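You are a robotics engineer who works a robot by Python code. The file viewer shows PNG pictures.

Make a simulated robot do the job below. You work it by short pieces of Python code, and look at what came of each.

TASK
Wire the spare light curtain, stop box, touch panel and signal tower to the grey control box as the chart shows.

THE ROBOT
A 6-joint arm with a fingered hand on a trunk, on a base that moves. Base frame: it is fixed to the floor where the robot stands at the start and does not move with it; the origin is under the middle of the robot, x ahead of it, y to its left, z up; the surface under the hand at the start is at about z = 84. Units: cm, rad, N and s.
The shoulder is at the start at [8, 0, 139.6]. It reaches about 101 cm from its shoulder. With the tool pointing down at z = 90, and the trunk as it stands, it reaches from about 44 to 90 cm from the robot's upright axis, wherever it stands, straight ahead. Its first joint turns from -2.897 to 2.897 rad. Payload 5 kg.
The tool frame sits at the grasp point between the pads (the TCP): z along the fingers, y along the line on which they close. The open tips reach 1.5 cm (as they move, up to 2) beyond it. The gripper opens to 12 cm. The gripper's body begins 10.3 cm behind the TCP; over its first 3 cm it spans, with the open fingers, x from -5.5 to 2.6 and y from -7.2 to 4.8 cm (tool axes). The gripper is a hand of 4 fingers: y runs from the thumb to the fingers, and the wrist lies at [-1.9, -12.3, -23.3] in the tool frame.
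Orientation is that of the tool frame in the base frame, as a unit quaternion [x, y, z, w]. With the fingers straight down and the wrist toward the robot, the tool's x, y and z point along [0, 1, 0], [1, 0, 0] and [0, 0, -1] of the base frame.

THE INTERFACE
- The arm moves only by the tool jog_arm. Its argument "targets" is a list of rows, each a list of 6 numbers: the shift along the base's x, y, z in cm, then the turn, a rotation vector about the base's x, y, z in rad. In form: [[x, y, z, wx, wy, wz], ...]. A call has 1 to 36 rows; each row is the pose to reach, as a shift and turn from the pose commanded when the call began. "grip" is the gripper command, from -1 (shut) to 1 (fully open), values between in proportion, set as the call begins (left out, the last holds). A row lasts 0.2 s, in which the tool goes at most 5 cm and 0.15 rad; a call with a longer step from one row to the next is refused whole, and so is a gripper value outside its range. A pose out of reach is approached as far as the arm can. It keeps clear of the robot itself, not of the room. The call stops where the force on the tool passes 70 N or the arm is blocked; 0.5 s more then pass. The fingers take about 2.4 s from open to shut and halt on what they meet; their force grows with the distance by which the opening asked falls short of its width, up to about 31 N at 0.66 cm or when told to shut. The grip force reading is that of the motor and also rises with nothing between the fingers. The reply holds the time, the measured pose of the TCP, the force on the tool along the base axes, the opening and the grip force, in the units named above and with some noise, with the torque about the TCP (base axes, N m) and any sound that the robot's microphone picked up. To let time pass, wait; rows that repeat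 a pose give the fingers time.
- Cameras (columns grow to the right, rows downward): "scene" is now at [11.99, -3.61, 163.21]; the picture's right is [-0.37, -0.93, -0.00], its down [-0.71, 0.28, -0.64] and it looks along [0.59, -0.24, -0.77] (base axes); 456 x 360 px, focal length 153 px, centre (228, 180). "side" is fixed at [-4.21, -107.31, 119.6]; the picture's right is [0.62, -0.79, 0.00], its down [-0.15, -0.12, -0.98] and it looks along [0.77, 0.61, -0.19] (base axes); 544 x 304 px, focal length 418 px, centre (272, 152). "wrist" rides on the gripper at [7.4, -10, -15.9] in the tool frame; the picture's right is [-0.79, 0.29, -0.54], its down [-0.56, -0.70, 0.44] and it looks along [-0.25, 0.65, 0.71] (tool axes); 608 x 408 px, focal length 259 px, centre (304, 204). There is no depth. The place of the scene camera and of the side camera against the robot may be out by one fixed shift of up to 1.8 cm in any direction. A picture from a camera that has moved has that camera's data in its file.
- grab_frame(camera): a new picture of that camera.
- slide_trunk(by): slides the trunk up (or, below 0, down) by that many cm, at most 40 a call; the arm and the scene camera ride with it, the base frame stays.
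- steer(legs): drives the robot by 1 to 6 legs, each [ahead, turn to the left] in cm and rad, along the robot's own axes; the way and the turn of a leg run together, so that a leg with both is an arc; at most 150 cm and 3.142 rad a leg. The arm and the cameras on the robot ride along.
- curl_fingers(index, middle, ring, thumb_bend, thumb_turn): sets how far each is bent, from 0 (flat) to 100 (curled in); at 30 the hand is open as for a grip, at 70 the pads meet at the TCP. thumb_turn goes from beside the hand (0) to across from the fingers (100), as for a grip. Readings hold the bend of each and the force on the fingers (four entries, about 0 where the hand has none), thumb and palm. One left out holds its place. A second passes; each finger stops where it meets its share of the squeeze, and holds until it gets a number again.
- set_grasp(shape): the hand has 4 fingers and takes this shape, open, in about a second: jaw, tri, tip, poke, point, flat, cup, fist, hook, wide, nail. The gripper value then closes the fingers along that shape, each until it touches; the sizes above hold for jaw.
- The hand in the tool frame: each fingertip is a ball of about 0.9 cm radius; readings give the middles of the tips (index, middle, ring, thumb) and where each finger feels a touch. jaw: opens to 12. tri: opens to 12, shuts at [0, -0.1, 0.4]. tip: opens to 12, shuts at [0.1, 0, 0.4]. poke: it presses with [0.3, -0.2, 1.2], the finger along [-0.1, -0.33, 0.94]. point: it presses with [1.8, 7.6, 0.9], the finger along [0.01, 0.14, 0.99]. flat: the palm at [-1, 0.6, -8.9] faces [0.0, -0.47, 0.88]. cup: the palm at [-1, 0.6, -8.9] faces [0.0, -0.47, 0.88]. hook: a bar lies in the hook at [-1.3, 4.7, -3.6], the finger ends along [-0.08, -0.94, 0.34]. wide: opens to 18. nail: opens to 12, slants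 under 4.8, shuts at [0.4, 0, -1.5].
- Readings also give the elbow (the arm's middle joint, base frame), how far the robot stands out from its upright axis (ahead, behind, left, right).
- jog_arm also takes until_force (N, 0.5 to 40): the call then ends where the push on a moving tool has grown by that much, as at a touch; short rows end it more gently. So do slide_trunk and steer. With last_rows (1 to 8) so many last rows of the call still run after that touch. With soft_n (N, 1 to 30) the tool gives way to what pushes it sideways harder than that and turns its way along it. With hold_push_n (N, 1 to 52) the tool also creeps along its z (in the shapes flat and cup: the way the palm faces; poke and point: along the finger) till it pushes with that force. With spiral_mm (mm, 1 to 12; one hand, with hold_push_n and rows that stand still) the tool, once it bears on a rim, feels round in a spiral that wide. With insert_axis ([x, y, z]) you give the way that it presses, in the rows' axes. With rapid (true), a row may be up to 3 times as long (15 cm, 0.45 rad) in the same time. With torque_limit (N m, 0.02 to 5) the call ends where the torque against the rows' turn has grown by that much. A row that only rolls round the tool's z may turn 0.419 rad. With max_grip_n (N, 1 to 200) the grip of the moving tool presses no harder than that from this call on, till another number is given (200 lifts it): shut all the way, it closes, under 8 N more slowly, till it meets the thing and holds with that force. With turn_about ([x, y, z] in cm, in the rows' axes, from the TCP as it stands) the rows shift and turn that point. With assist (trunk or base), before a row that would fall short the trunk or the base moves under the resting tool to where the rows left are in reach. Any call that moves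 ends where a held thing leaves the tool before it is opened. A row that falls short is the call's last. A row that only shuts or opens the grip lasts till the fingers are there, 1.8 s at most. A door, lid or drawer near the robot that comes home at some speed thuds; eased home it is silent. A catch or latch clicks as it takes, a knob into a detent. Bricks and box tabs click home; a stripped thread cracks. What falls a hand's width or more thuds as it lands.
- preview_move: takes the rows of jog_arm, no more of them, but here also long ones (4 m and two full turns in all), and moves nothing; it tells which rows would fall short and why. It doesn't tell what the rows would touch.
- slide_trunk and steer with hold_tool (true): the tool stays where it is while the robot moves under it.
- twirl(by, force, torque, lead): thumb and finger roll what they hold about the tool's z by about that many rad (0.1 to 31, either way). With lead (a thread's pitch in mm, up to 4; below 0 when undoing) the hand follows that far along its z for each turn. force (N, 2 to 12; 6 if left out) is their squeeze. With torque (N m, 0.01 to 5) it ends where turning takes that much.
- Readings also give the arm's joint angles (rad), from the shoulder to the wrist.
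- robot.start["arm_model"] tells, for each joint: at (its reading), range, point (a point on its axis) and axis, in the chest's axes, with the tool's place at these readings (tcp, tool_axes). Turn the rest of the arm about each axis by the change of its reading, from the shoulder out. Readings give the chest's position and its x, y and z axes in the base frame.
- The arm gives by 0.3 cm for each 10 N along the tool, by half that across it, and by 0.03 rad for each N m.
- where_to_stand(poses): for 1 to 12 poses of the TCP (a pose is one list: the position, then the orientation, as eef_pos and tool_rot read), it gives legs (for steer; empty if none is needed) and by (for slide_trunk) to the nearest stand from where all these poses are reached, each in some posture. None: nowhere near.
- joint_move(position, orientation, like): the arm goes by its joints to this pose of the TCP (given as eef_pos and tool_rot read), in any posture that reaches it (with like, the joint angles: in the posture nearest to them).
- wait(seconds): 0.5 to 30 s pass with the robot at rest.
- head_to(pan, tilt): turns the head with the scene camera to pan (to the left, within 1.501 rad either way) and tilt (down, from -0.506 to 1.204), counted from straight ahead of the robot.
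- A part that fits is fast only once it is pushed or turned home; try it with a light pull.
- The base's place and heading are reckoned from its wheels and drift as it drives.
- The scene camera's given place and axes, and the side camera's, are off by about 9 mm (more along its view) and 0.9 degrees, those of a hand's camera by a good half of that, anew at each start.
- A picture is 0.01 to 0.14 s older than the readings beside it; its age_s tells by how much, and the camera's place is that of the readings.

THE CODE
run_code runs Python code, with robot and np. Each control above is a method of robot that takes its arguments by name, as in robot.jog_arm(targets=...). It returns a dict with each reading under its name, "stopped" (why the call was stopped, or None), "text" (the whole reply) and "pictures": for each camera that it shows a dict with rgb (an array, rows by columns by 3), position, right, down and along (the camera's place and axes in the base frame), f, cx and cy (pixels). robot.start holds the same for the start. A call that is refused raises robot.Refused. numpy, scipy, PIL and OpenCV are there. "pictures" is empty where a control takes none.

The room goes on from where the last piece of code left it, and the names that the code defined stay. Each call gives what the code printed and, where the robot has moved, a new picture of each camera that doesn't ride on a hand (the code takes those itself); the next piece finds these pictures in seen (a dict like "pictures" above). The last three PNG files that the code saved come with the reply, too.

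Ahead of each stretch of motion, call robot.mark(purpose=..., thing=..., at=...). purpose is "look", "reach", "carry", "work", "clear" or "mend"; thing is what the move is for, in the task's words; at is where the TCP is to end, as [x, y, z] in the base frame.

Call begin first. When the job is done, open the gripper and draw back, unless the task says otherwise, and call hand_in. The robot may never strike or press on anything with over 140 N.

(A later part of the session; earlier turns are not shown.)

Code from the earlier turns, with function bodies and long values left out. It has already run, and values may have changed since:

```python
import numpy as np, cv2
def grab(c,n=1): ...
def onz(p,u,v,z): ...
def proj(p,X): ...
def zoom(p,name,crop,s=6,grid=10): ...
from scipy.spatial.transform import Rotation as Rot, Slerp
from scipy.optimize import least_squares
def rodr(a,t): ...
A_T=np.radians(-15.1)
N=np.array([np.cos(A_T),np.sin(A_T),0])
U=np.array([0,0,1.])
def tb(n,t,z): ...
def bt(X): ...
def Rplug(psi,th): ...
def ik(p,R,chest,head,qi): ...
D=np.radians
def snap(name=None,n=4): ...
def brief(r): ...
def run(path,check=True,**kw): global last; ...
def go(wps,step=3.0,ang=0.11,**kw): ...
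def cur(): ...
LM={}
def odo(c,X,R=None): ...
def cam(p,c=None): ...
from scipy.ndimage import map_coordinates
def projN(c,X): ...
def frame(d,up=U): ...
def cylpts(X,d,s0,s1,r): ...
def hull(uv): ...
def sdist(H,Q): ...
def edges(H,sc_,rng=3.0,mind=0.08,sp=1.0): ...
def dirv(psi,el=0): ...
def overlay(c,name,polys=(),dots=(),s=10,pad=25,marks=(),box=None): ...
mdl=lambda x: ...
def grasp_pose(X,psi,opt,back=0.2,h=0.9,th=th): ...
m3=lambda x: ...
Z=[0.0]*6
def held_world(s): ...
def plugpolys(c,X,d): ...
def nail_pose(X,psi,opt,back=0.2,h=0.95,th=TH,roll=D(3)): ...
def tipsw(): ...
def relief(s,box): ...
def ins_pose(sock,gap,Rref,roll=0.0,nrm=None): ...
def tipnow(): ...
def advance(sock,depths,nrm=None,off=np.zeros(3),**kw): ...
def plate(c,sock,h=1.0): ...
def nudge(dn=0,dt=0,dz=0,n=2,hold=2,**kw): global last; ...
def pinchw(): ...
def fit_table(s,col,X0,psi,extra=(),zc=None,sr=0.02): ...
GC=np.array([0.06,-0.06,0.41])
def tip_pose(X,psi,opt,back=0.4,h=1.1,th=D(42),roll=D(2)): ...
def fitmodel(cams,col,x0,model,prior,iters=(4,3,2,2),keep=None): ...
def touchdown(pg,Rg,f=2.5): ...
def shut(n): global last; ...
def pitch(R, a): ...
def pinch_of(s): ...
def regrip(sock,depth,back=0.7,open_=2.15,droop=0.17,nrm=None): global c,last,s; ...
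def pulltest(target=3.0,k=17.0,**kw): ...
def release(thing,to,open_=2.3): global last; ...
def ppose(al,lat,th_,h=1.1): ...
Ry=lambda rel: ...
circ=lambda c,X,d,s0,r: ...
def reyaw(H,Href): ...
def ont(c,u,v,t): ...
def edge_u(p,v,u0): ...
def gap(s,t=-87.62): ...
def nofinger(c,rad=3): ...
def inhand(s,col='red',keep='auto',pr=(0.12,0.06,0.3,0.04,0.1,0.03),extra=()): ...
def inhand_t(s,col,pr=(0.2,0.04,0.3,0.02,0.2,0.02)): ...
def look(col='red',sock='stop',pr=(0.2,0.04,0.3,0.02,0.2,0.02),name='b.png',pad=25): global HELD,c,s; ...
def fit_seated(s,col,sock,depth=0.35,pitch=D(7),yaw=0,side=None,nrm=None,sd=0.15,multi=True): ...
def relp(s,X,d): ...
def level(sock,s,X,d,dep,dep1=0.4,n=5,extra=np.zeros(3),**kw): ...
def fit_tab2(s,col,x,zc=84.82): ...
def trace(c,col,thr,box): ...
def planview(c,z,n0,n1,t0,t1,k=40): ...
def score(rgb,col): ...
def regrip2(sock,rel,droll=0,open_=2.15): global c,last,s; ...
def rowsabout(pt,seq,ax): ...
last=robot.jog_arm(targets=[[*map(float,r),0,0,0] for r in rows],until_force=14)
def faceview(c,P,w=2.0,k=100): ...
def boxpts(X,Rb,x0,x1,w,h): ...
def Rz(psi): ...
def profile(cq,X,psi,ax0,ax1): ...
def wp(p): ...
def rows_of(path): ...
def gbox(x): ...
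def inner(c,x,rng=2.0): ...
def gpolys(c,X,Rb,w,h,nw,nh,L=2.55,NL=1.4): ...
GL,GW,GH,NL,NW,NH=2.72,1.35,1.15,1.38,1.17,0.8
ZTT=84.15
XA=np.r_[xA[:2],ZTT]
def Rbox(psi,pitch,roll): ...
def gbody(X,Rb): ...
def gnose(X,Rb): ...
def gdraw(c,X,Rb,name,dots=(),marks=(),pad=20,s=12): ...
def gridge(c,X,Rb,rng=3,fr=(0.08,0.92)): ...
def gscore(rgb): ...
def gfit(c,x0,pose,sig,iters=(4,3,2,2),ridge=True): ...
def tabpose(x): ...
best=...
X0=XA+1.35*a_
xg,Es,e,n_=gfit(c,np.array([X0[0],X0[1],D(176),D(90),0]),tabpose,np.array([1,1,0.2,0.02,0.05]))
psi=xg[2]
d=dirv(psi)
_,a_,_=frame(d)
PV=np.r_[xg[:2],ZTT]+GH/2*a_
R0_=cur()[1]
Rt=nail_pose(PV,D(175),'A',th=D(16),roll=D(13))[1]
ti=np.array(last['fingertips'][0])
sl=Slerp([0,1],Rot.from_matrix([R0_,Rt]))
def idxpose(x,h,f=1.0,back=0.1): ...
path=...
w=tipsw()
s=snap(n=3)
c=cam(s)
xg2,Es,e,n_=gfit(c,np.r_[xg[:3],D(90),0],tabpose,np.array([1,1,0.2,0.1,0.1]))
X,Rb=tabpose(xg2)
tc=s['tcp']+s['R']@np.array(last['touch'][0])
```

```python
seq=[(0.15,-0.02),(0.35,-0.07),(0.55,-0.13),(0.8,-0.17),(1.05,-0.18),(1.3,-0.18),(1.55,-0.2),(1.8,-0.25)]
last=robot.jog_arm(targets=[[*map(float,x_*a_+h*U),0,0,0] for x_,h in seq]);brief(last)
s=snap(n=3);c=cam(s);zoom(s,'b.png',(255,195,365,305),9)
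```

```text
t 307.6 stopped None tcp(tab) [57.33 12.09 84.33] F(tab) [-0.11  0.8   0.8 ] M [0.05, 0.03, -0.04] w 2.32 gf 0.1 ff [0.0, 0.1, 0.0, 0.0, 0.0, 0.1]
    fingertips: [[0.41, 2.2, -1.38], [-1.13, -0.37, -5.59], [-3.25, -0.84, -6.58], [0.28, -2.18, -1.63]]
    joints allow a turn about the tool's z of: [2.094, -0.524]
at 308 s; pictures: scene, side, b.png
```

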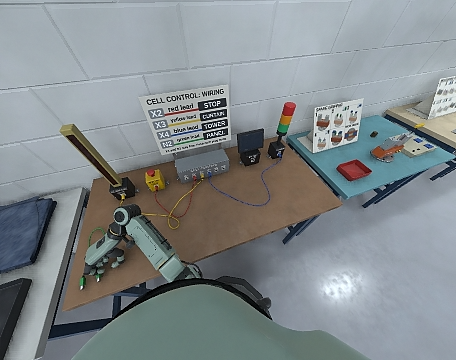

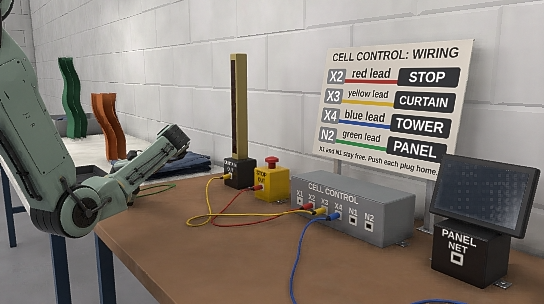

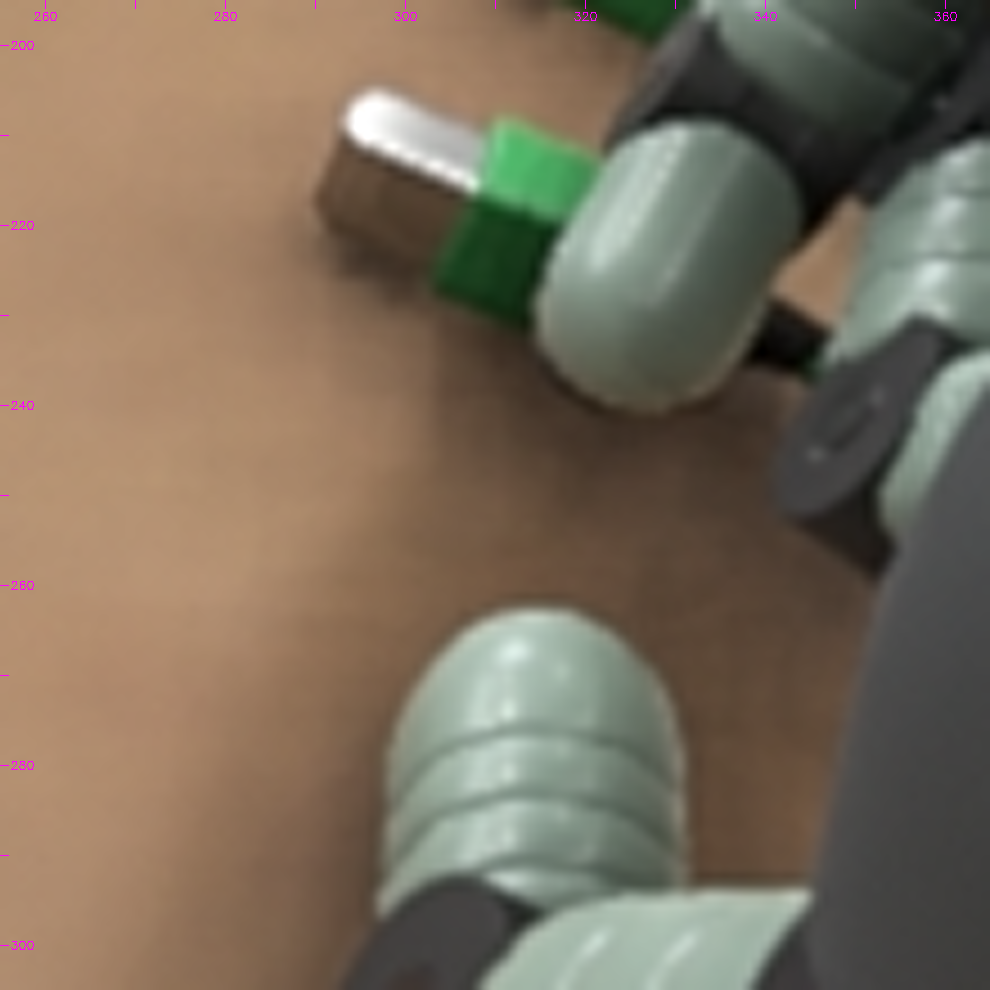

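```python
xg3,Es,e,n_=gfit(c,np.r_[xg2[:3],D(90),0],tabpose,np.array([1,1,0.2,0.1,0.05]),iters=(6,4,3,2))
X3_,Rb=tabpose(xg3);print(bt(X3_),np.degrees(xg3[2:4]),xg3[4],e,n_,'moved',(X3_-X)@a_)
gdraw(c,X3_,Rb,'a.png',Es)
print(tipsw(),last['bend'])
# side-pose previews for inserting with the pinch line upright
for sock in ('N2','panel'):
  for th in (25,35,45):
    for rl in (75,85):
        R_=rodr(N,D(rl))@Rplug(A_T if abs(A_T)<1 else D(A_T),D(th));P_=LM[sock]-1.5*N-R_@GC
        q=np.array([0.6,0.5,0,1.5,0.5,-1.0,1.0]);q,e_,pts=ik(P_,R_,np.array(last['chest position']),-0.233,q)
        print(sock,th,rl,np.round(q,2),'%.2f'%e_,'elbow',bt(pts[3]),'wrist',bt(pts[5]))
```

```text
[56.75 15.76 84.85] [173.96  88.43] 0.006626368118013761 0.21664608767784865 41 moved -0.09447834244318817
[array([57.15, 13.93, 86.21]), array([58.09,  9.71, 85.43])] [72.0, 93.0, 95.0, 48.0, 100.0]
N2 25 75 [ 0.68  0.79  0.    0.86  0.7  -1.69  1.38] 0.00 elbow [ 51.2  -45.15 106.46] wrist [ 78.39 -65.88 105.3 ]
N2 25 85 [ 0.71  0.9   0.    0.56  0.82 -1.65  1.29] 0.00 elbow [ 52.58 -47.58 109.98] wrist [ 78.39 -68.6  102.12]
N2 35 75 [ 0.69  0.65  0.    1.11  0.72 -1.64  1.55] 0.00 elbow [ 47.94 -42.8  102.21] wrist [ 74.99 -63.59 104.68]
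N2 35 85 [ 0.72  0.7   0.    0.93  0.86 -1.64  1.53] 0.00 elbow [ 48.61 -44.54 103.77] wrist [ 74.99 -66.24 101.92]
N2 45 75 [ 0.68  0.53  0.    1.3   0.71 -1.55  1.71] 0.00 elbow [ 45.03 -40.33  99.13] wrist [ 72.04 -60.76 103.92]
N2 45 85 [ 0.71  0.57  0.    1.16  0.85 -1.56  1.71] 0.00 elbow [ 45.52 -41.79 100.08] wrist [ 72.04 -63.33 101.66]
panel 25 75 [ 0.87  1.14  0.    0.21  0.64 -1.37  1.08] 5.34 elbow [ 51.77 -54.77 118.9 ] wrist [ 73.28 -78.85 107.62]
panel 25 85 [ 0.9   1.12  0.    0.21  0.74 -1.41  1.12] 7.14 elbow [ 50.84 -55.14 117.98] wrist [ 71.57 -79.53 105.93]
panel 35 75 [ 0.89  1.12  0.    0.21  0.71 -1.32  1.14] 3.23 elbow [ 51.18 -54.87 118.03] wrist [ 72.19 -79.04 106.03]
panel 35 85 [ 0.91  1.1   0.    0.21  0.8  -1.37  1.19] 4.96 elbow [ 50.35 -55.15 117.19] wrist [ 70.67 -79.55 104.47]
panel 45 75 [ 0.9   1.09  0.    0.21  0.78 -1.27  1.19] 1.08 elbow [ 50.66 -54.85 117.12] wrist [ 71.25 -79.   104.36]
panel 45 85 [ 0.91  1.07  0.    0.21  0.86 -1.32  1.26] 2.73 elbow [ 49.95 -55.05 116.4 ] wrist [ 69.94 -79.38 103.03]
at 308 s; pictures: a.png
```

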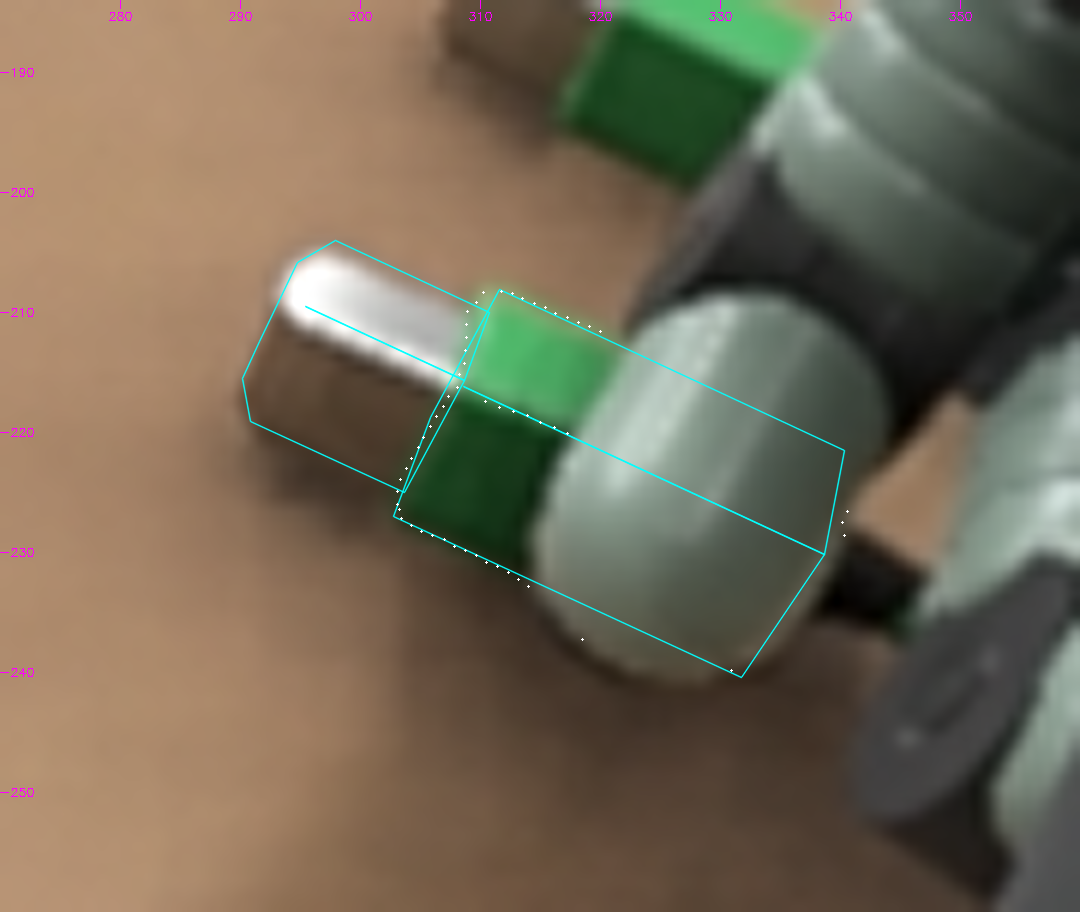

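```python
XA2=X3_.copy();psi=D(174);d=dirv(psi);_,a_,_=frame(d)
Rt=nail_pose(XA2,psi,'A',th=D(12),roll=D(0))[1]
p,R=cur();sl=Slerp([0,1],Rot.from_matrix([R,Rt]))
tgt=np.r_[XA2[:2],0]-Rt@np.array([2.2,10.2,-0.6]);tgt[2]=ZTT+3.6
robot.mark(purpose="mend",thing="green lead, first plug (roll it flat with the finger pad)",at=list(map(float,tgt)))
go([(p+2.2*U+1.5*a_,sl(0.3).as_matrix()),(tgt,Rt)],step=2.5)
last=robot.curl_fingers(index=14);brief(last)
print(tipsw(),last['bend'])
s=snap('a.png',n=3);c=cam(s)
```

```text
t 308.9 stopped None tcp(tab) [60.02  6.05 87.51] F(tab) [-0.56  0.16  0.1 ] M [-0.01, -0.01, 0.04] w 2.32 gf 0.0 ff [0.0, 0.0, 0.0, 0.0, 0.0, 0.0]
    fingertips: [[0.41, 2.2, -1.38], [-1.13, -0.37, -5.59], [-3.25, -0.84, -6.58], [0.28, -2.18, -1.63]]
    joints allow a turn about the tool's z of: [1.745, 0.0]
t 310.2 stopped None tcp(tab) [60.02  6.05 87.49] F(tab) [-0.05  0.19 -1.1 ] M [-0.02, 0.04, 0.0] w 5.77 gf 0.0 ff [0.0, 0.0, 0.1, 0.0, 0.0, 0.0]
    mean force: [-0.19, 0.02, 0.15]
    fingertips: [[0.92, 5.05, -0.45], [-1.13, -0.37, -5.59], [-3.25, -0.84, -6.58], [0.28, -2.18, -1.63]]
[array([58.52, 10.87, 88.41]), array([60.56,  3.87, 89.4 ])] [46.0, 93.0, 95.0, 51.0, 100.0]
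at 310 s; pictures: scene, side, a.png
```

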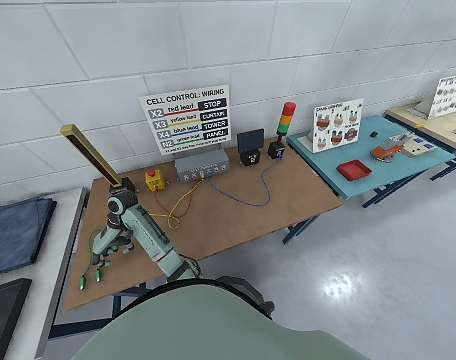

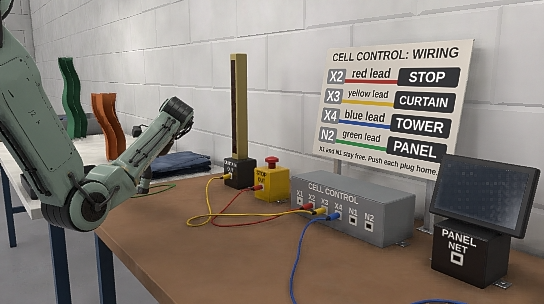

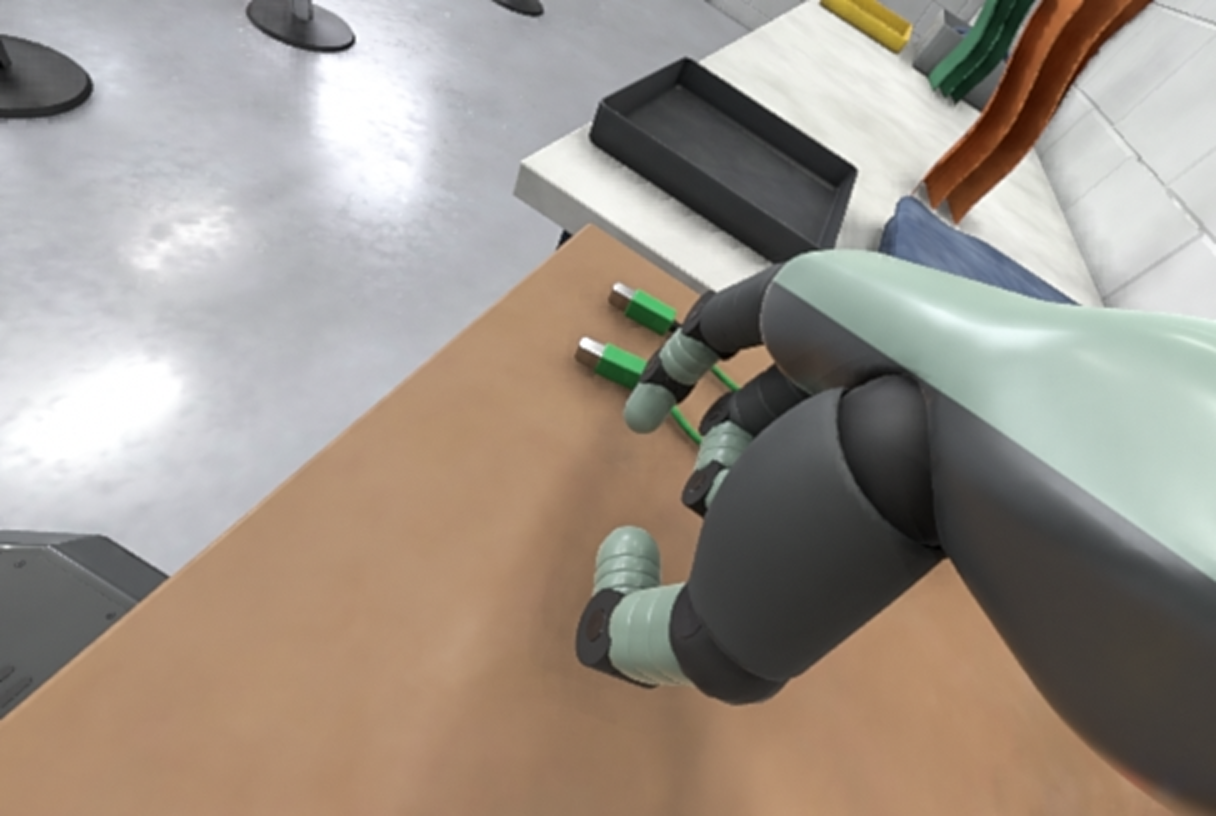

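```python
last=robot.curl_fingers(index=14);brief(last)
print(tipsw(),last['bend'])
s=snap('a.png',n=3);c=cam(s)
```

```text
t 311.5 stopped None tcp(tab) [60.02  6.05 87.49] F(tab) [ 0.38  0.52 -0.4 ] M [-0.03, -0.02, 0.03] w 8.31 gf 0.0 ff [0.1, 0.0, 0.0, 0.1, 0.0, 0.0]
    mean force: [0.2, -0.13, 0.03]
    fingertips: [[1.04, 7.45, -0.24], [-1.13, -0.37, -5.59], [-3.25, -0.84, -6.58], [0.18, -2.12, -1.67]]
[array([57.97, 13.21, 88.23]), array([60.65,  3.95, 89.42])] [29.0, 93.0, 95.0, 48.0, 100.0]
at 311 s; pictures: scene, side, a.png
```

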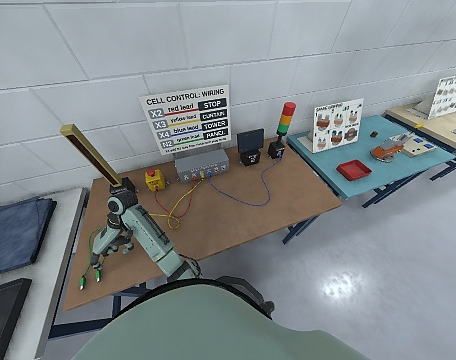

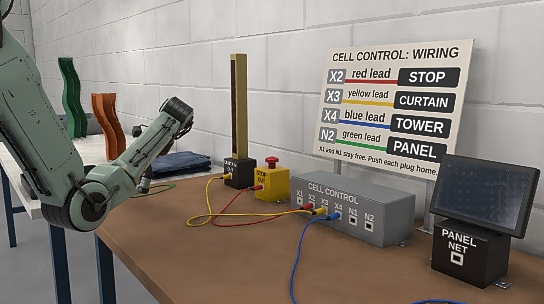

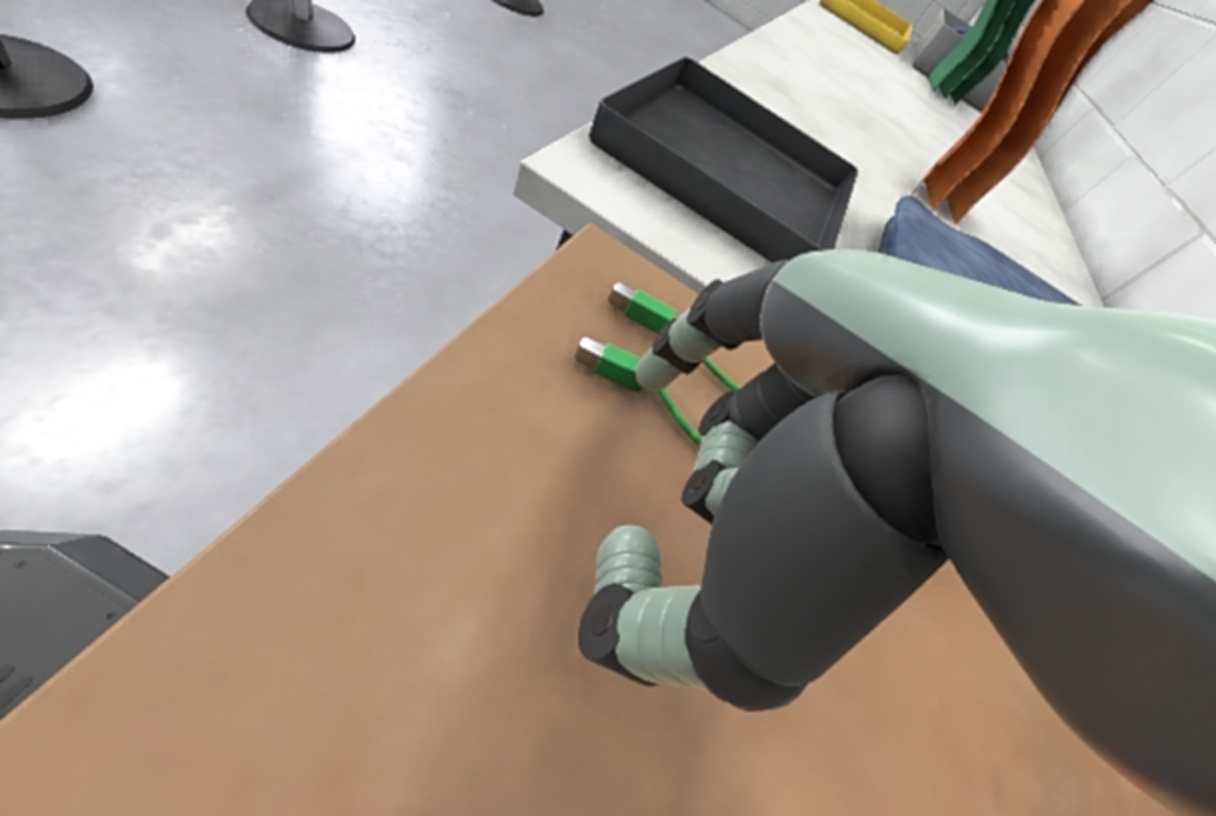

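```python
nudge(dz=-0.8,n=6,hold=1)
print(tipsw(),last['bend'])
s=snap(n=3);c=cam(s)
xg3,Es,e,n_=gfit(c,np.r_[xg3[:3],D(90),0],tabpose,np.array([1,1,0.2,0.1,0.05]),iters=(4,3,2))
X3_,Rb=tabpose(xg3);print(bt(X3_),np.degrees(xg3[2:4]),e,n_)
zoom(s,'a.png',(270,110,400,220),8)
```

```text
t 313.3 stopped None tcp(tab) [60.17  6.04 86.8 ] F(tab) [-0.1  -0.03  0.5 ] M [0.01, 0.01, 0.03] w 10.31 gf 0.0 ff [0.0, 0.1, 0.0, 0.0, 0.0, 0.0]
    fingertips: [[1.08, 9.54, -1.1], [-1.13, -0.37, -5.59], [-3.25, -0.84, -6.58], [0.18, -2.12, -1.67]]
    joints allow a turn about the tool's z of: [1.745, 0.0]
[array([57.96, 15.18, 88.12]), array([60.84,  3.83, 88.45])] [14.0, 93.0, 95.0, 50.0, 100.0]
[56.69 15.53 84.84] [176.68  88.33] 0.21063393841859213 95
at 313 s; pictures: scene, side, a.png
```

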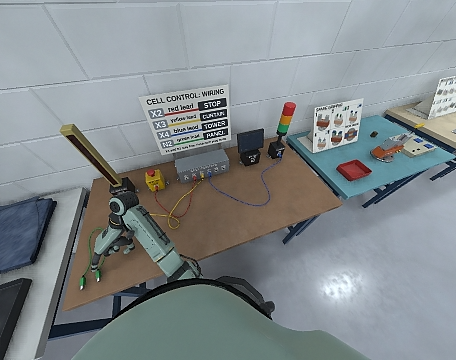

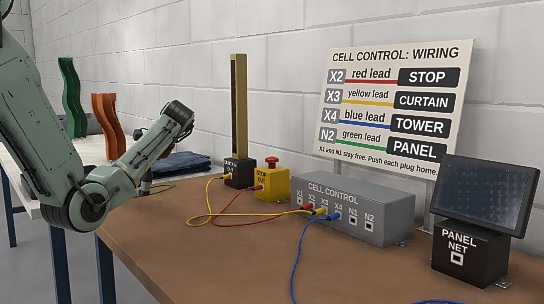

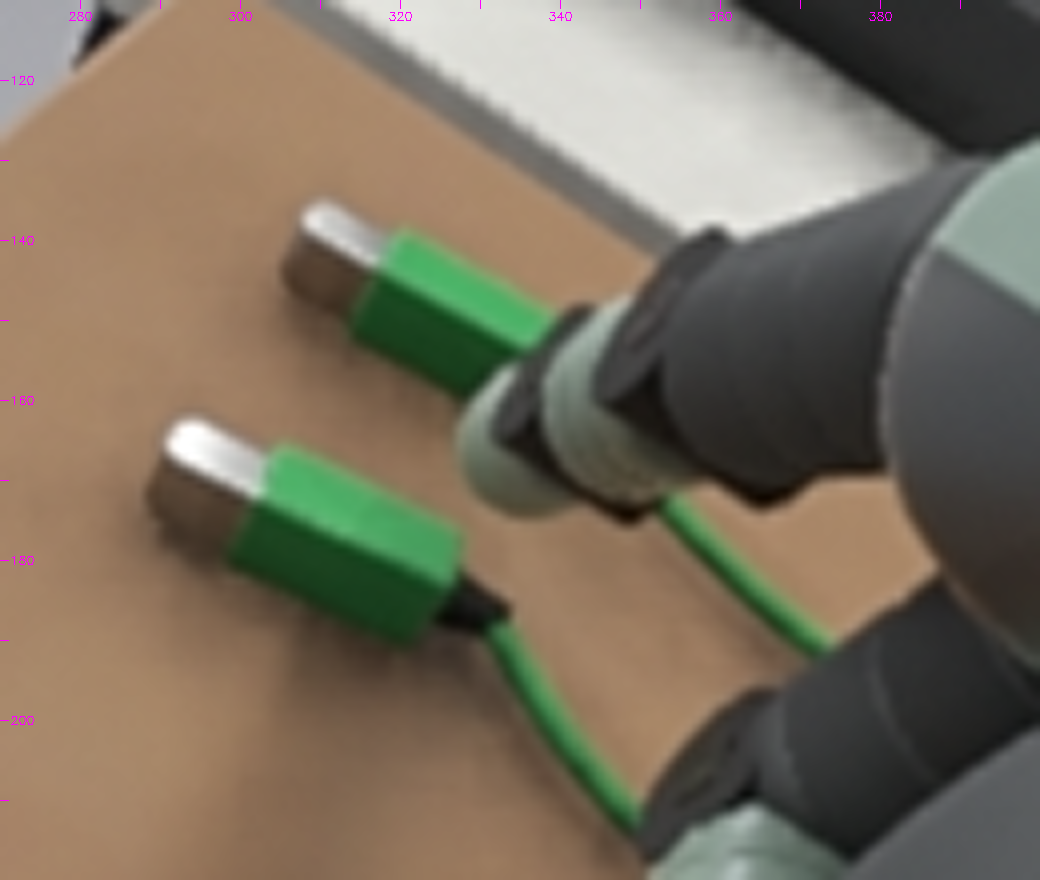

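```python
psi=D(176);d=dirv(psi);_,a_,_=frame(d);PV=np.r_[X3_[:2],ZTT]+GH/2*a_
Rt=cur()[1];ti=np.array(last['fingertips'][0])
def idxpose(x,h,back=0.1): return PV+x*a_+h*U-back*d-Rt@ti,Rt
p,R=cur();q=idxpose(-0.3,2.9)[0]
path=[((p+q)/2+0.1*U,Rt)]+[idxpose(-0.3,h) for h in (2.9,2.6,2.42,2.3,2.2,2.1,2.0,1.9,1.8)]
robot.mark(purpose="work",thing="green lead, first plug (roll it onto its broad face to match the socket)",at=list(map(float,idxpose(1.7,2.0)[0])))
run(path,until_force=2.5)
s=snap(n=3);c=cam(s)
xg2,Es,e,n_=gfit(c,np.r_[xg3[:3],D(90),0],tabpose,np.array([1,1,0.2,0.1,0.1]))
X,Rb=tabpose(xg2);print(bt(X),np.degrees(xg2[2:4]),xg2[4],e,n_)
tc=s['tcp']+s['R']@np.array(last['fingertips'][0]);print('tip lateral from centre %.2f h %.2f axial %.2f'%((tc-X)@a_,tc[2]-ZTT,(tc-X)@d))
gdraw(c,X,Rb,'a.png',Es,marks=[proj(c,tc)])
```

```text
t 316.2 stopped stopped in row 10: the force on the tool changed by as much as was asked; the commanded pose now lies on the row's line, as far along as the tool got tcp(tab) [59.13  5.97 84.81] F(tab) [-0.32  0.02 -0.4 ] M [0.0, -0.03, 0.0] w 10.73 gf 0.2 ff [0.1, 0.1, 0.1, 0.1, 0.1, 0.0]
    fingertips: [[1.09, 10.11, -1.41], [-1.13, -0.37, -5.59], [-3.25, -0.84, -6.58], [0.18, -2.12, -1.67]]
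    joints allow a turn about the tool's z of: [1.92, -0.175]
    stopped in row 10: the force on the tool changed by as much as was asked; the commanded pose now lies on the row's line, as far along as the tool got
[56.72 16.2  84.85] [176.42  90.37] 0.02282099701567175 0.27208240749353957 68
tip lateral from centre 0.28 h 2.58 axial 0.01
at 316 s; pictures: scene, side, a.png
```

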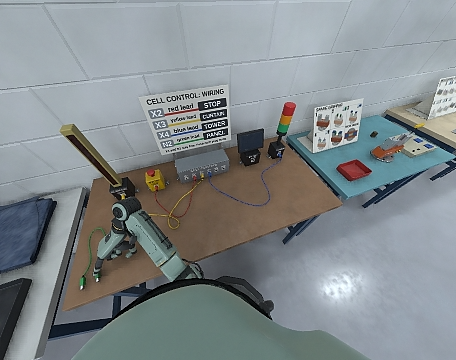

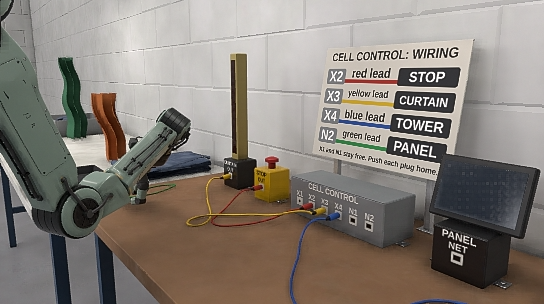

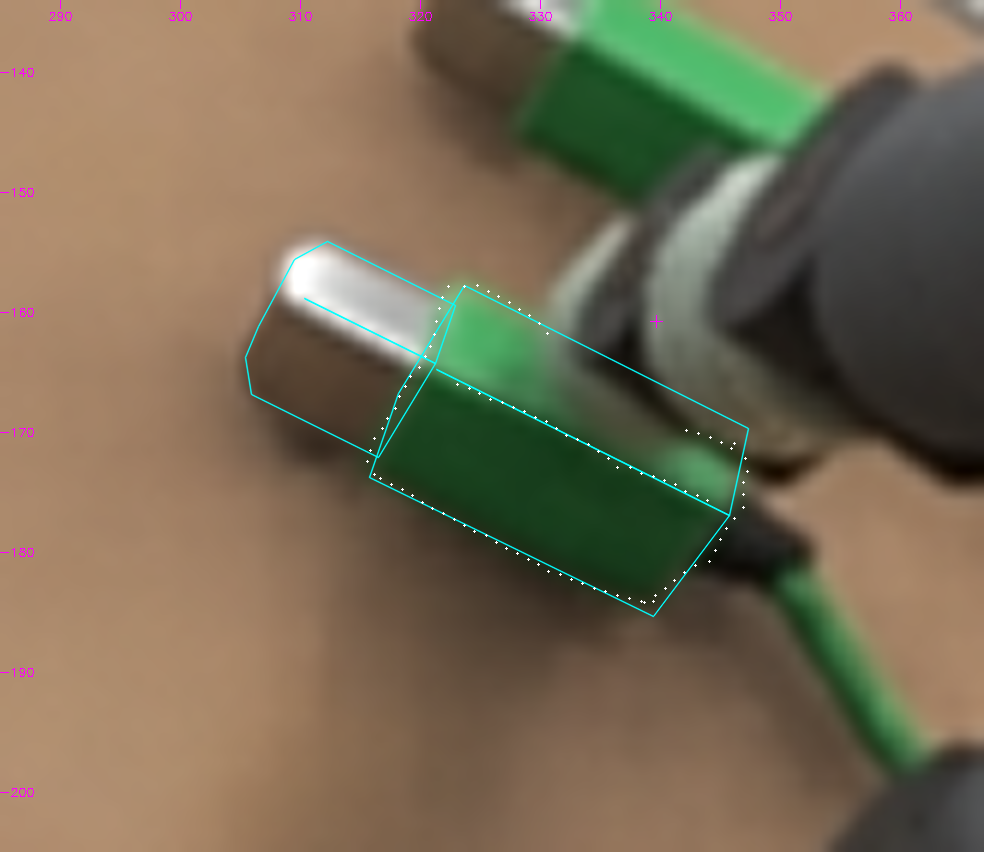

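```python
print(last['bend'])
nudge(dz=-0.75,n=6,hold=1,until_force=2.5)
s=snap(n=3);c=cam(s);print(last['bend'])
xg2,Es,e,n_=gfit(c,np.r_[xg2[:3],D(90),0],tabpose,np.array([1,1,0.2,0.1,0.1]))
X,Rb=tabpose(xg2);print(bt(X),np.degrees(xg2[2:4]),xg2[4],e,n_)
tc=s['tcp']+s['R']@np.array(last['fingertips'][0]);print('tip lateral from centre %.2f h %.2f axial %.2f'%((tc-X)@a_,tc[2]-ZTT,(tc-X)@d))
if last['touch'][0] is not None and len(np.atleast_1d(last['touch'][0]))==3:
    tc=s['tcp']+s['R']@np.array(last['touch'][0]);print('touch lateral from centre %.2f h %.2f axial %.2f'%((tc-X)@a_,tc[2]-ZTT,(tc-X)@d))
gdraw(c,X,Rb,'a.png',Es,marks=[proj(c,tc)])
```

```text
[10.0, 93.0, 95.0, 50.0, 100.0]
t 317.4 stopped stopped in row 3: the force on the tool changed by as much as was asked; the commanded pose now lies on the row's line, as far along as the tool got tcp(tab) [59.14  5.98 84.77] F(tab) [-0.07 -0.12 -0.4 ] M [0.02, 0.02, 0.01] w 10.9 gf 0.0 ff [0.1, 0.0, 0.1, 0.0, 0.0, 0.0]
    fingertips: [[1.24, 10.25, -1.5], [-1.13, -0.37, -5.59], [-3.25, -0.84, -6.58], [0.19, -2.17, -1.58]]
    joints allow a turn about the tool's z of: [1.92, -0.175]
    stopped in row 3: the force on the tool changed by as much as was asked; the commanded pose now lies on the row's line, as far along as the tool got
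[9.0, 93.0, 95.0, 50.0, 100.0]
[56.61 15.92 84.83] [175.45  91.03] -0.005374188024352356 0.23737796805172606 74
tip lateral from centre -0.03 h 2.51 axial 0.06
Traceback (most recent call last):
  File "code146", line 7, in <module>
    if last['touch'][0] is not None and len(np.atleast_1d(last['touch'][0]))==3:
       ~~~~^^^^^^^^^
KeyError: 'touch'
at 317 s; pictures: scene, side
```

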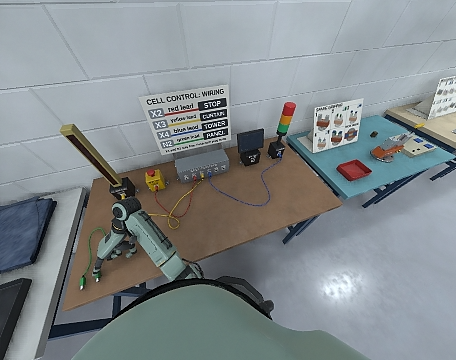

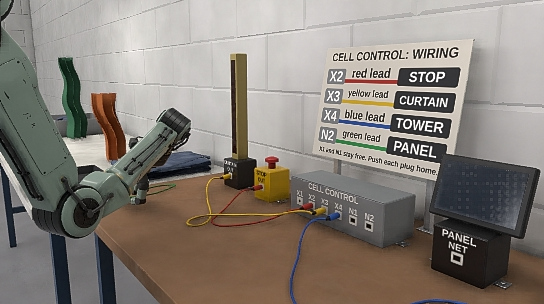

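```python
gdraw(c,X,Rb,'a.png',Es,marks=[proj(c,tc)])
seq=[(0.12,0.0),(0.2,-0.15),(0.22,-0.32),(0.45,-0.34),(0.75,-0.33),(1.05,-0.35),(1.35,-0.42),(1.65,-0.55),(1.9,-0.68),(2.1,-0.72)]
last=robot.jog_arm(targets=[[*map(float,x_*a_+h*U),0,0,0] for x_,h in seq]);brief(last)
s=snap(n=3);c=cam(s);zoom(s,'b.png',(290,110,390,210),9)
```

```text
t 319.9 stopped None tcp(tab) [59.3   4.12 84.14] F(tab) [0.84 0.74 3.5 ] M [0.34, -0.02, 0.02] w 10.37 gf 2.6 ff [3.4, 0.1, 0.0, 0.0, 0.2, 0.1]
    fingertips: [[1.3, 9.79, -1.12], [-1.13, -0.37, -5.59], [-3.25, -0.84, -6.58], [0.19, -2.17, -1.58]]
    touch: [[0.8, 10.63, -0.79], -, -, -]
    joints allow a turn about the tool's z of: [1.92, -0.175]
at 321 s; pictures: scene, side, a.png, b.png
```

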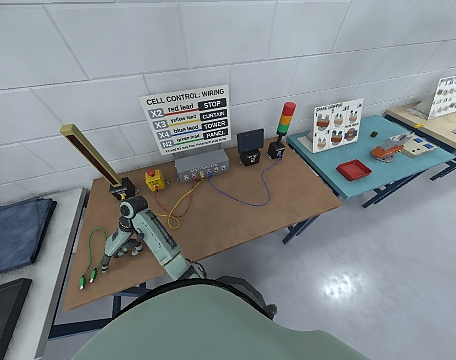

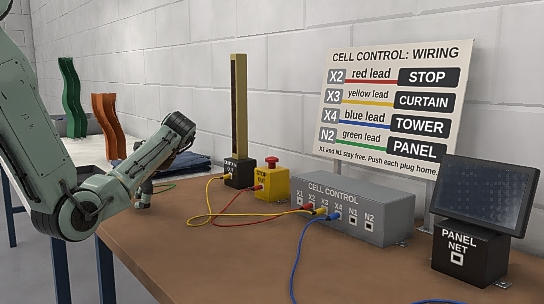

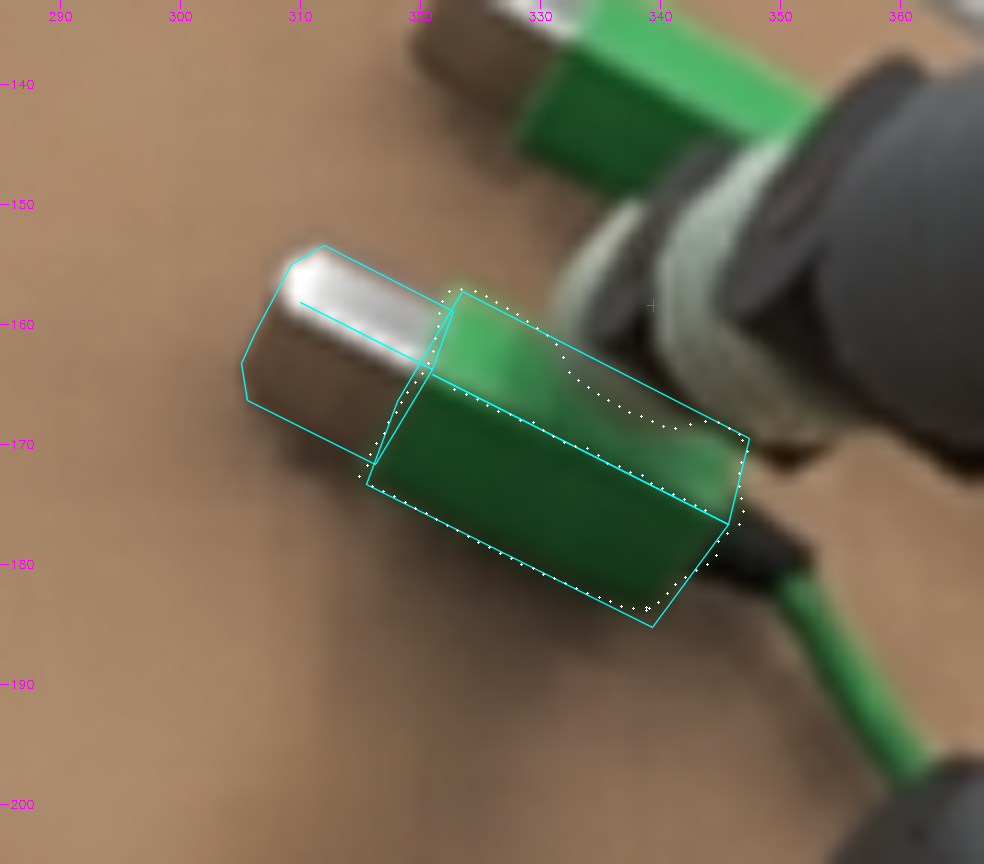

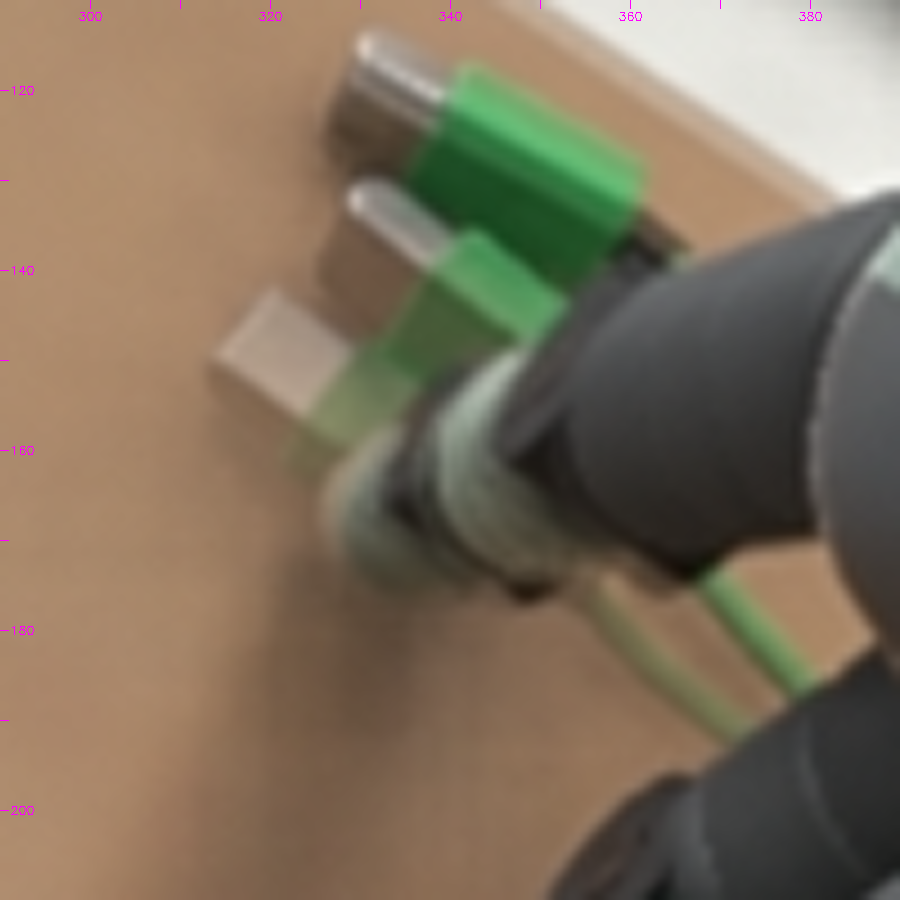

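```python
s=snap(n=3);c=cam(s);zoom(s,'b.png',(290,100,400,210),9)
sc=grab('scene',4);zoom(sc,'a.png',(60,220,130,300),11,grid=0)
```

```text
at 321 s; pictures: b.png, a.png
```

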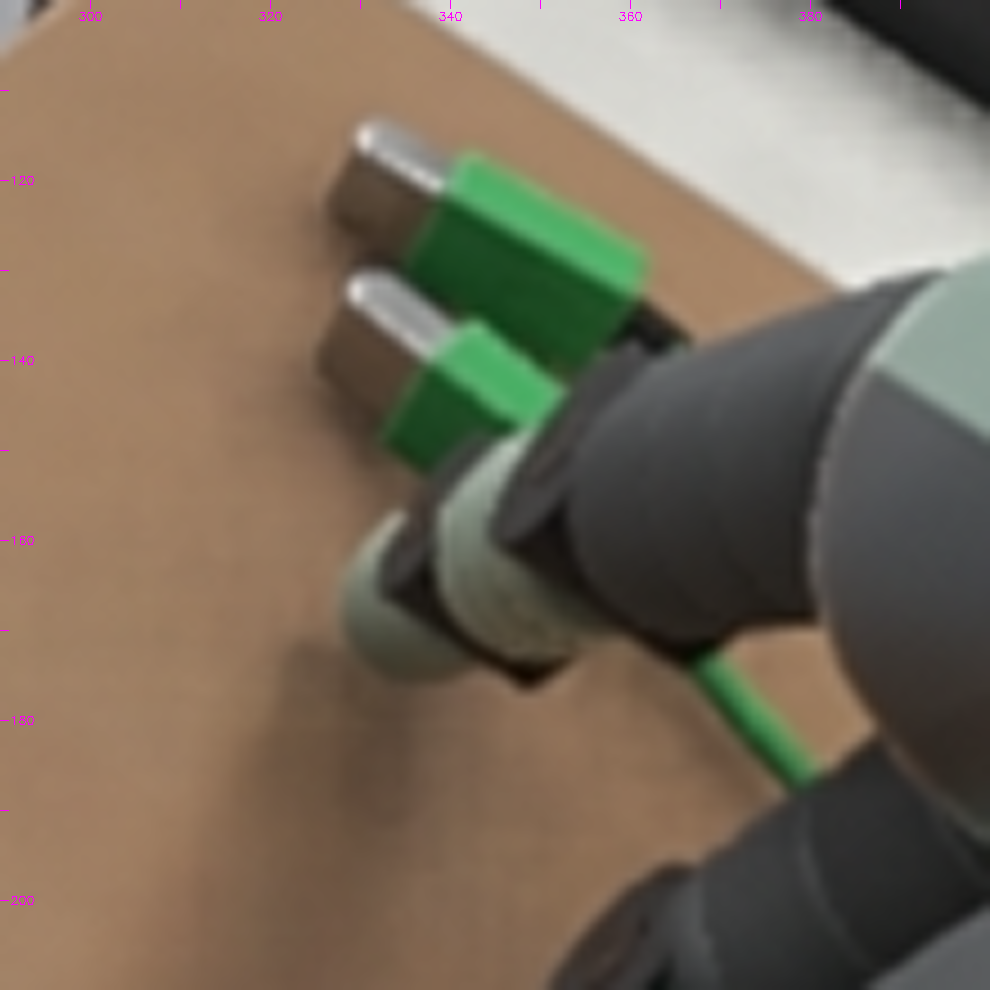

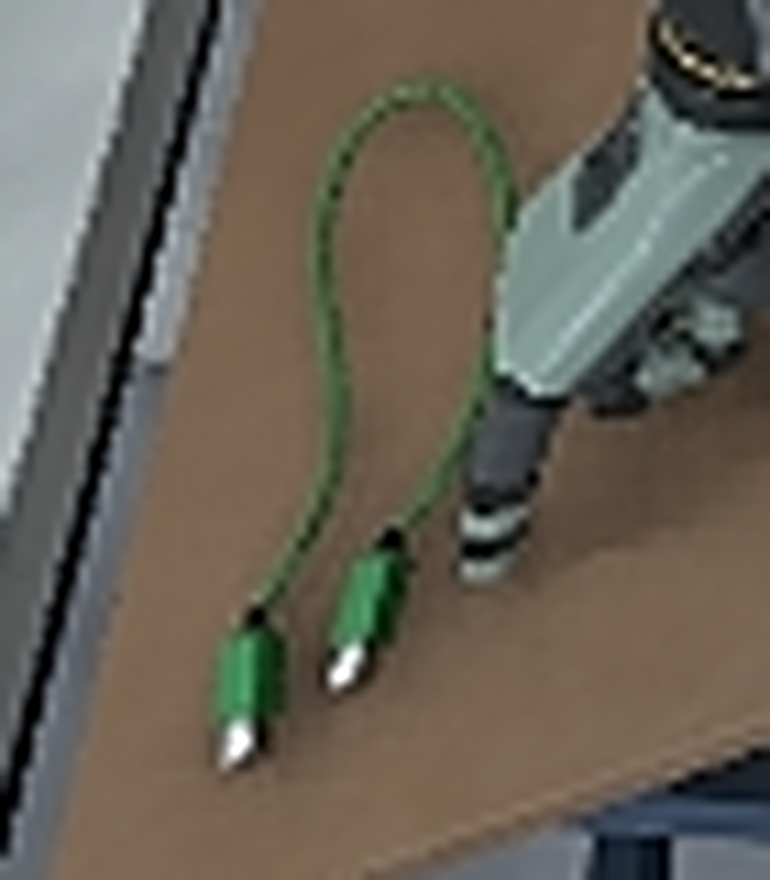

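```python
def fitg(c,uv,psi,roll,sig=(1,1,0.3,0.05,0.03)):
    X0=onz(c,uv[0],uv[1],84.8) if len(uv)==2 else uv
    x,Es,e,n_=gfit(c,np.array([X0[0],X0[1],psi,roll,0]),tabpose,np.array(sig),iters=(5,4,3,2))
    X,Rb=tabpose(x);print(bt(X),np.degrees(x[2:4]),'%.2f'%e,n_);return x,X,Rb,Es
xA,XA,RA,EA=fitg(c,(348,148),D(162),D(90))
xB,XB,RB_,EB=fitg(c,(348.5,129.5),D(172),D(90))
gdraw(c,XA,RA,'a.png',EA);gdraw(c,XB,RB_,'b.png',EB)
cc=cam(sc)
for nm,a,b in [('A',(392,538),(340,682)),('B',(257,617),(233,757))]:
    P1=onz(cc,60+a[0]/11,220+a[1]/11,84.8);P2=onz(cc,60+b[0]/11,220+b[1]/11,85.3);d_=P2-P1;print(nm,bt((P1+P2)/2),np.degrees(np.arctan2(d_[1],d_[0])))
last=robot.preview_move(targets=[Z]) if False else last
print(last['fingertips'],last['bend'])
```

```text
[57.08 17.39 84.83] [157.16  89.37] 0.20 35
[55.91 21.04 84.85] [175.49  87.96] 0.24 78
A [59.33 18.75 85.05] 157.80942865029678
B [58.14 22.37 85.05] 171.5648235563669
[[1.3, 9.79, -1.12], [-1.13, -0.37, -5.59], [-3.25, -0.84, -6.58], [0.19, -2.17, -1.58]] [14.0, 93.0, 95.0, 50.0, 100.0]
at 321 s; pictures: a.png, b.png
```

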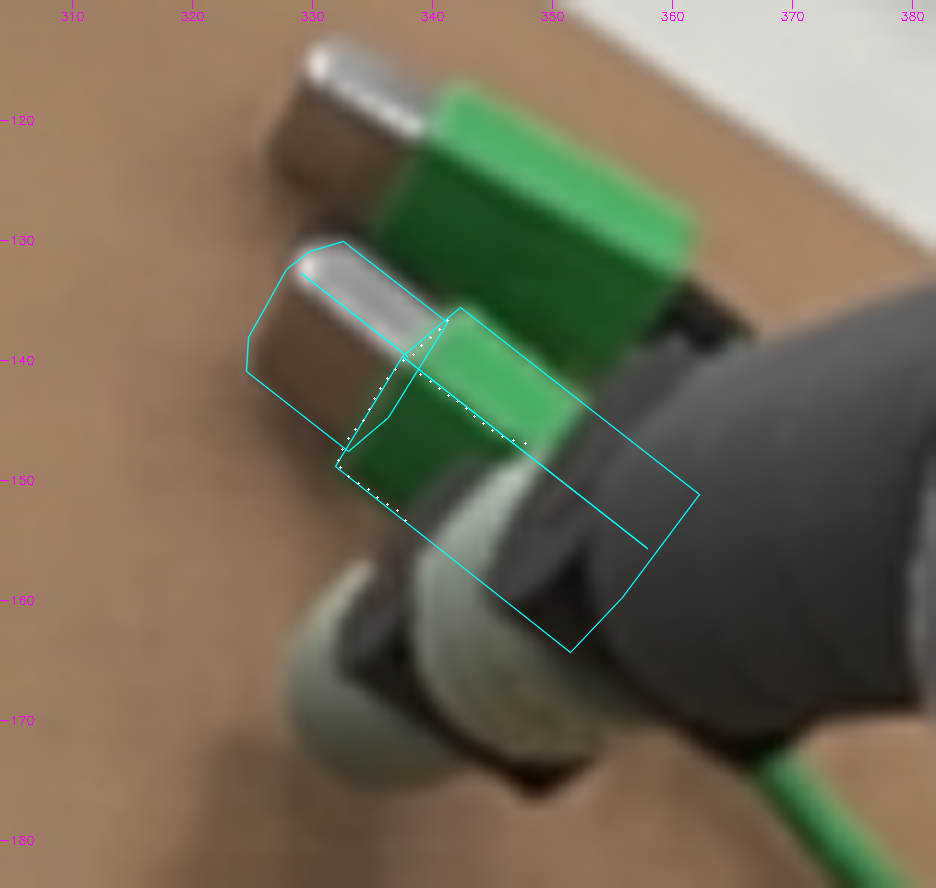

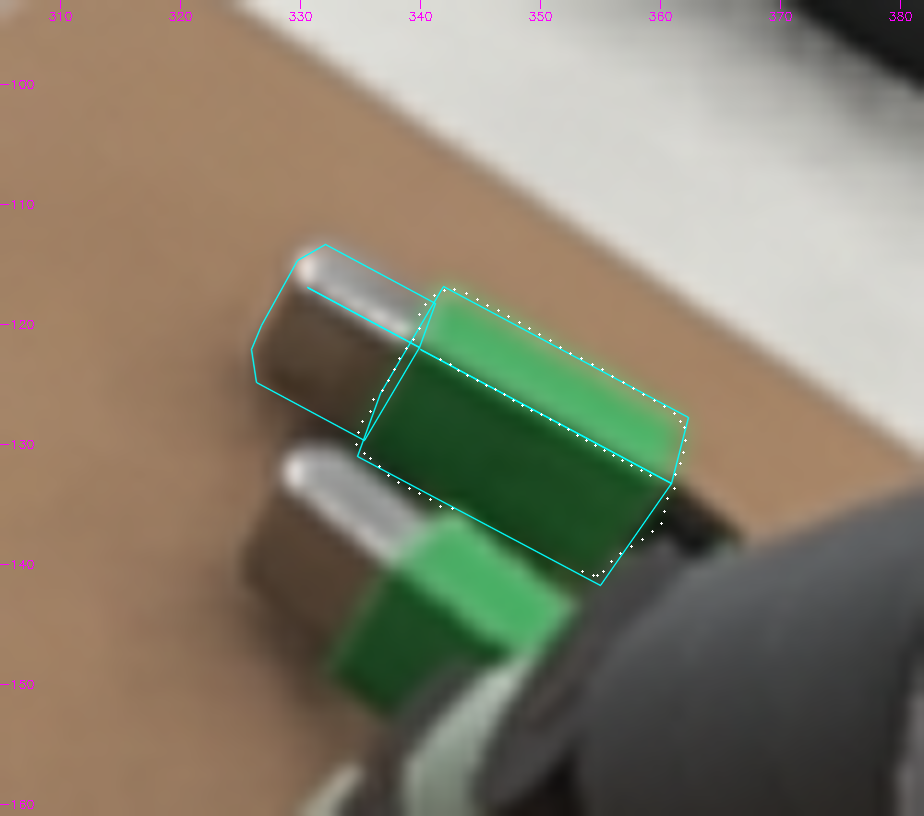

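```python
psi=D(157.5);d=dirv(psi);_,a_,_=frame(d);PV=np.r_[XA[:2],ZTT]+GH/2*a_
p,Rt=cur();ti=np.array([1.2,9.7,-1.12])
def idxpose(x,h,back=0.0): return PV+x*a_+h*U-back*d-Rt@ti,Rt
q=idxpose(-0.2,3.0)[0];print(bt(q),bt(p))
path=[(p+0.9*U+0.1*(q-p),Rt),(np.r_[(p+0.55*(q-p))[:2],q[2]+0.1],Rt)]+[idxpose(-0.2,h) for h in (3.0,2.7,2.45,2.25,2.05)]+[idxpose(x_,2.0) for x_ in (-0.1,0.15,0.4,0.6)]
robot.mark(purpose="mend",thing="green lead, first plug (roll it flat again)",at=list(map(float,idxpose(1.0,2.0)[0])))
run(path)
s=snap(n=1);c=cam(s);zoom(s,'b.png',(290,110,390,210),9)
tc=s['tcp']+s['R']@np.array(last['fingertips'][0]);print('tip x rel pivot %.2f h %.2f'%((tc-PV)@a_,tc[2]-ZTT))
```

```text
[59.52  7.6  85.79] [59.45  3.9  84.19]
t 323.6 stopped None tcp(tab) [59.33  6.95 84.6 ] F(tab) [0.31 0.39 0.1 ] M [-0.05, 0.02, 0.03] w 10.92 gf 0.0 ff [0.0, 0.0, 0.1, 0.1, 0.0, 0.0]
    fingertips: [[1.21, 10.25, -1.64], [-1.13, -0.37, -5.59], [-3.25, -0.84, -6.58], [0.24, -2.09, -1.62]]
    joints allow a turn about the tool's z of: [1.92, -0.175]
tip x rel pivot -0.13 h 2.70
at 324 s; pictures: scene, side, b.png
```

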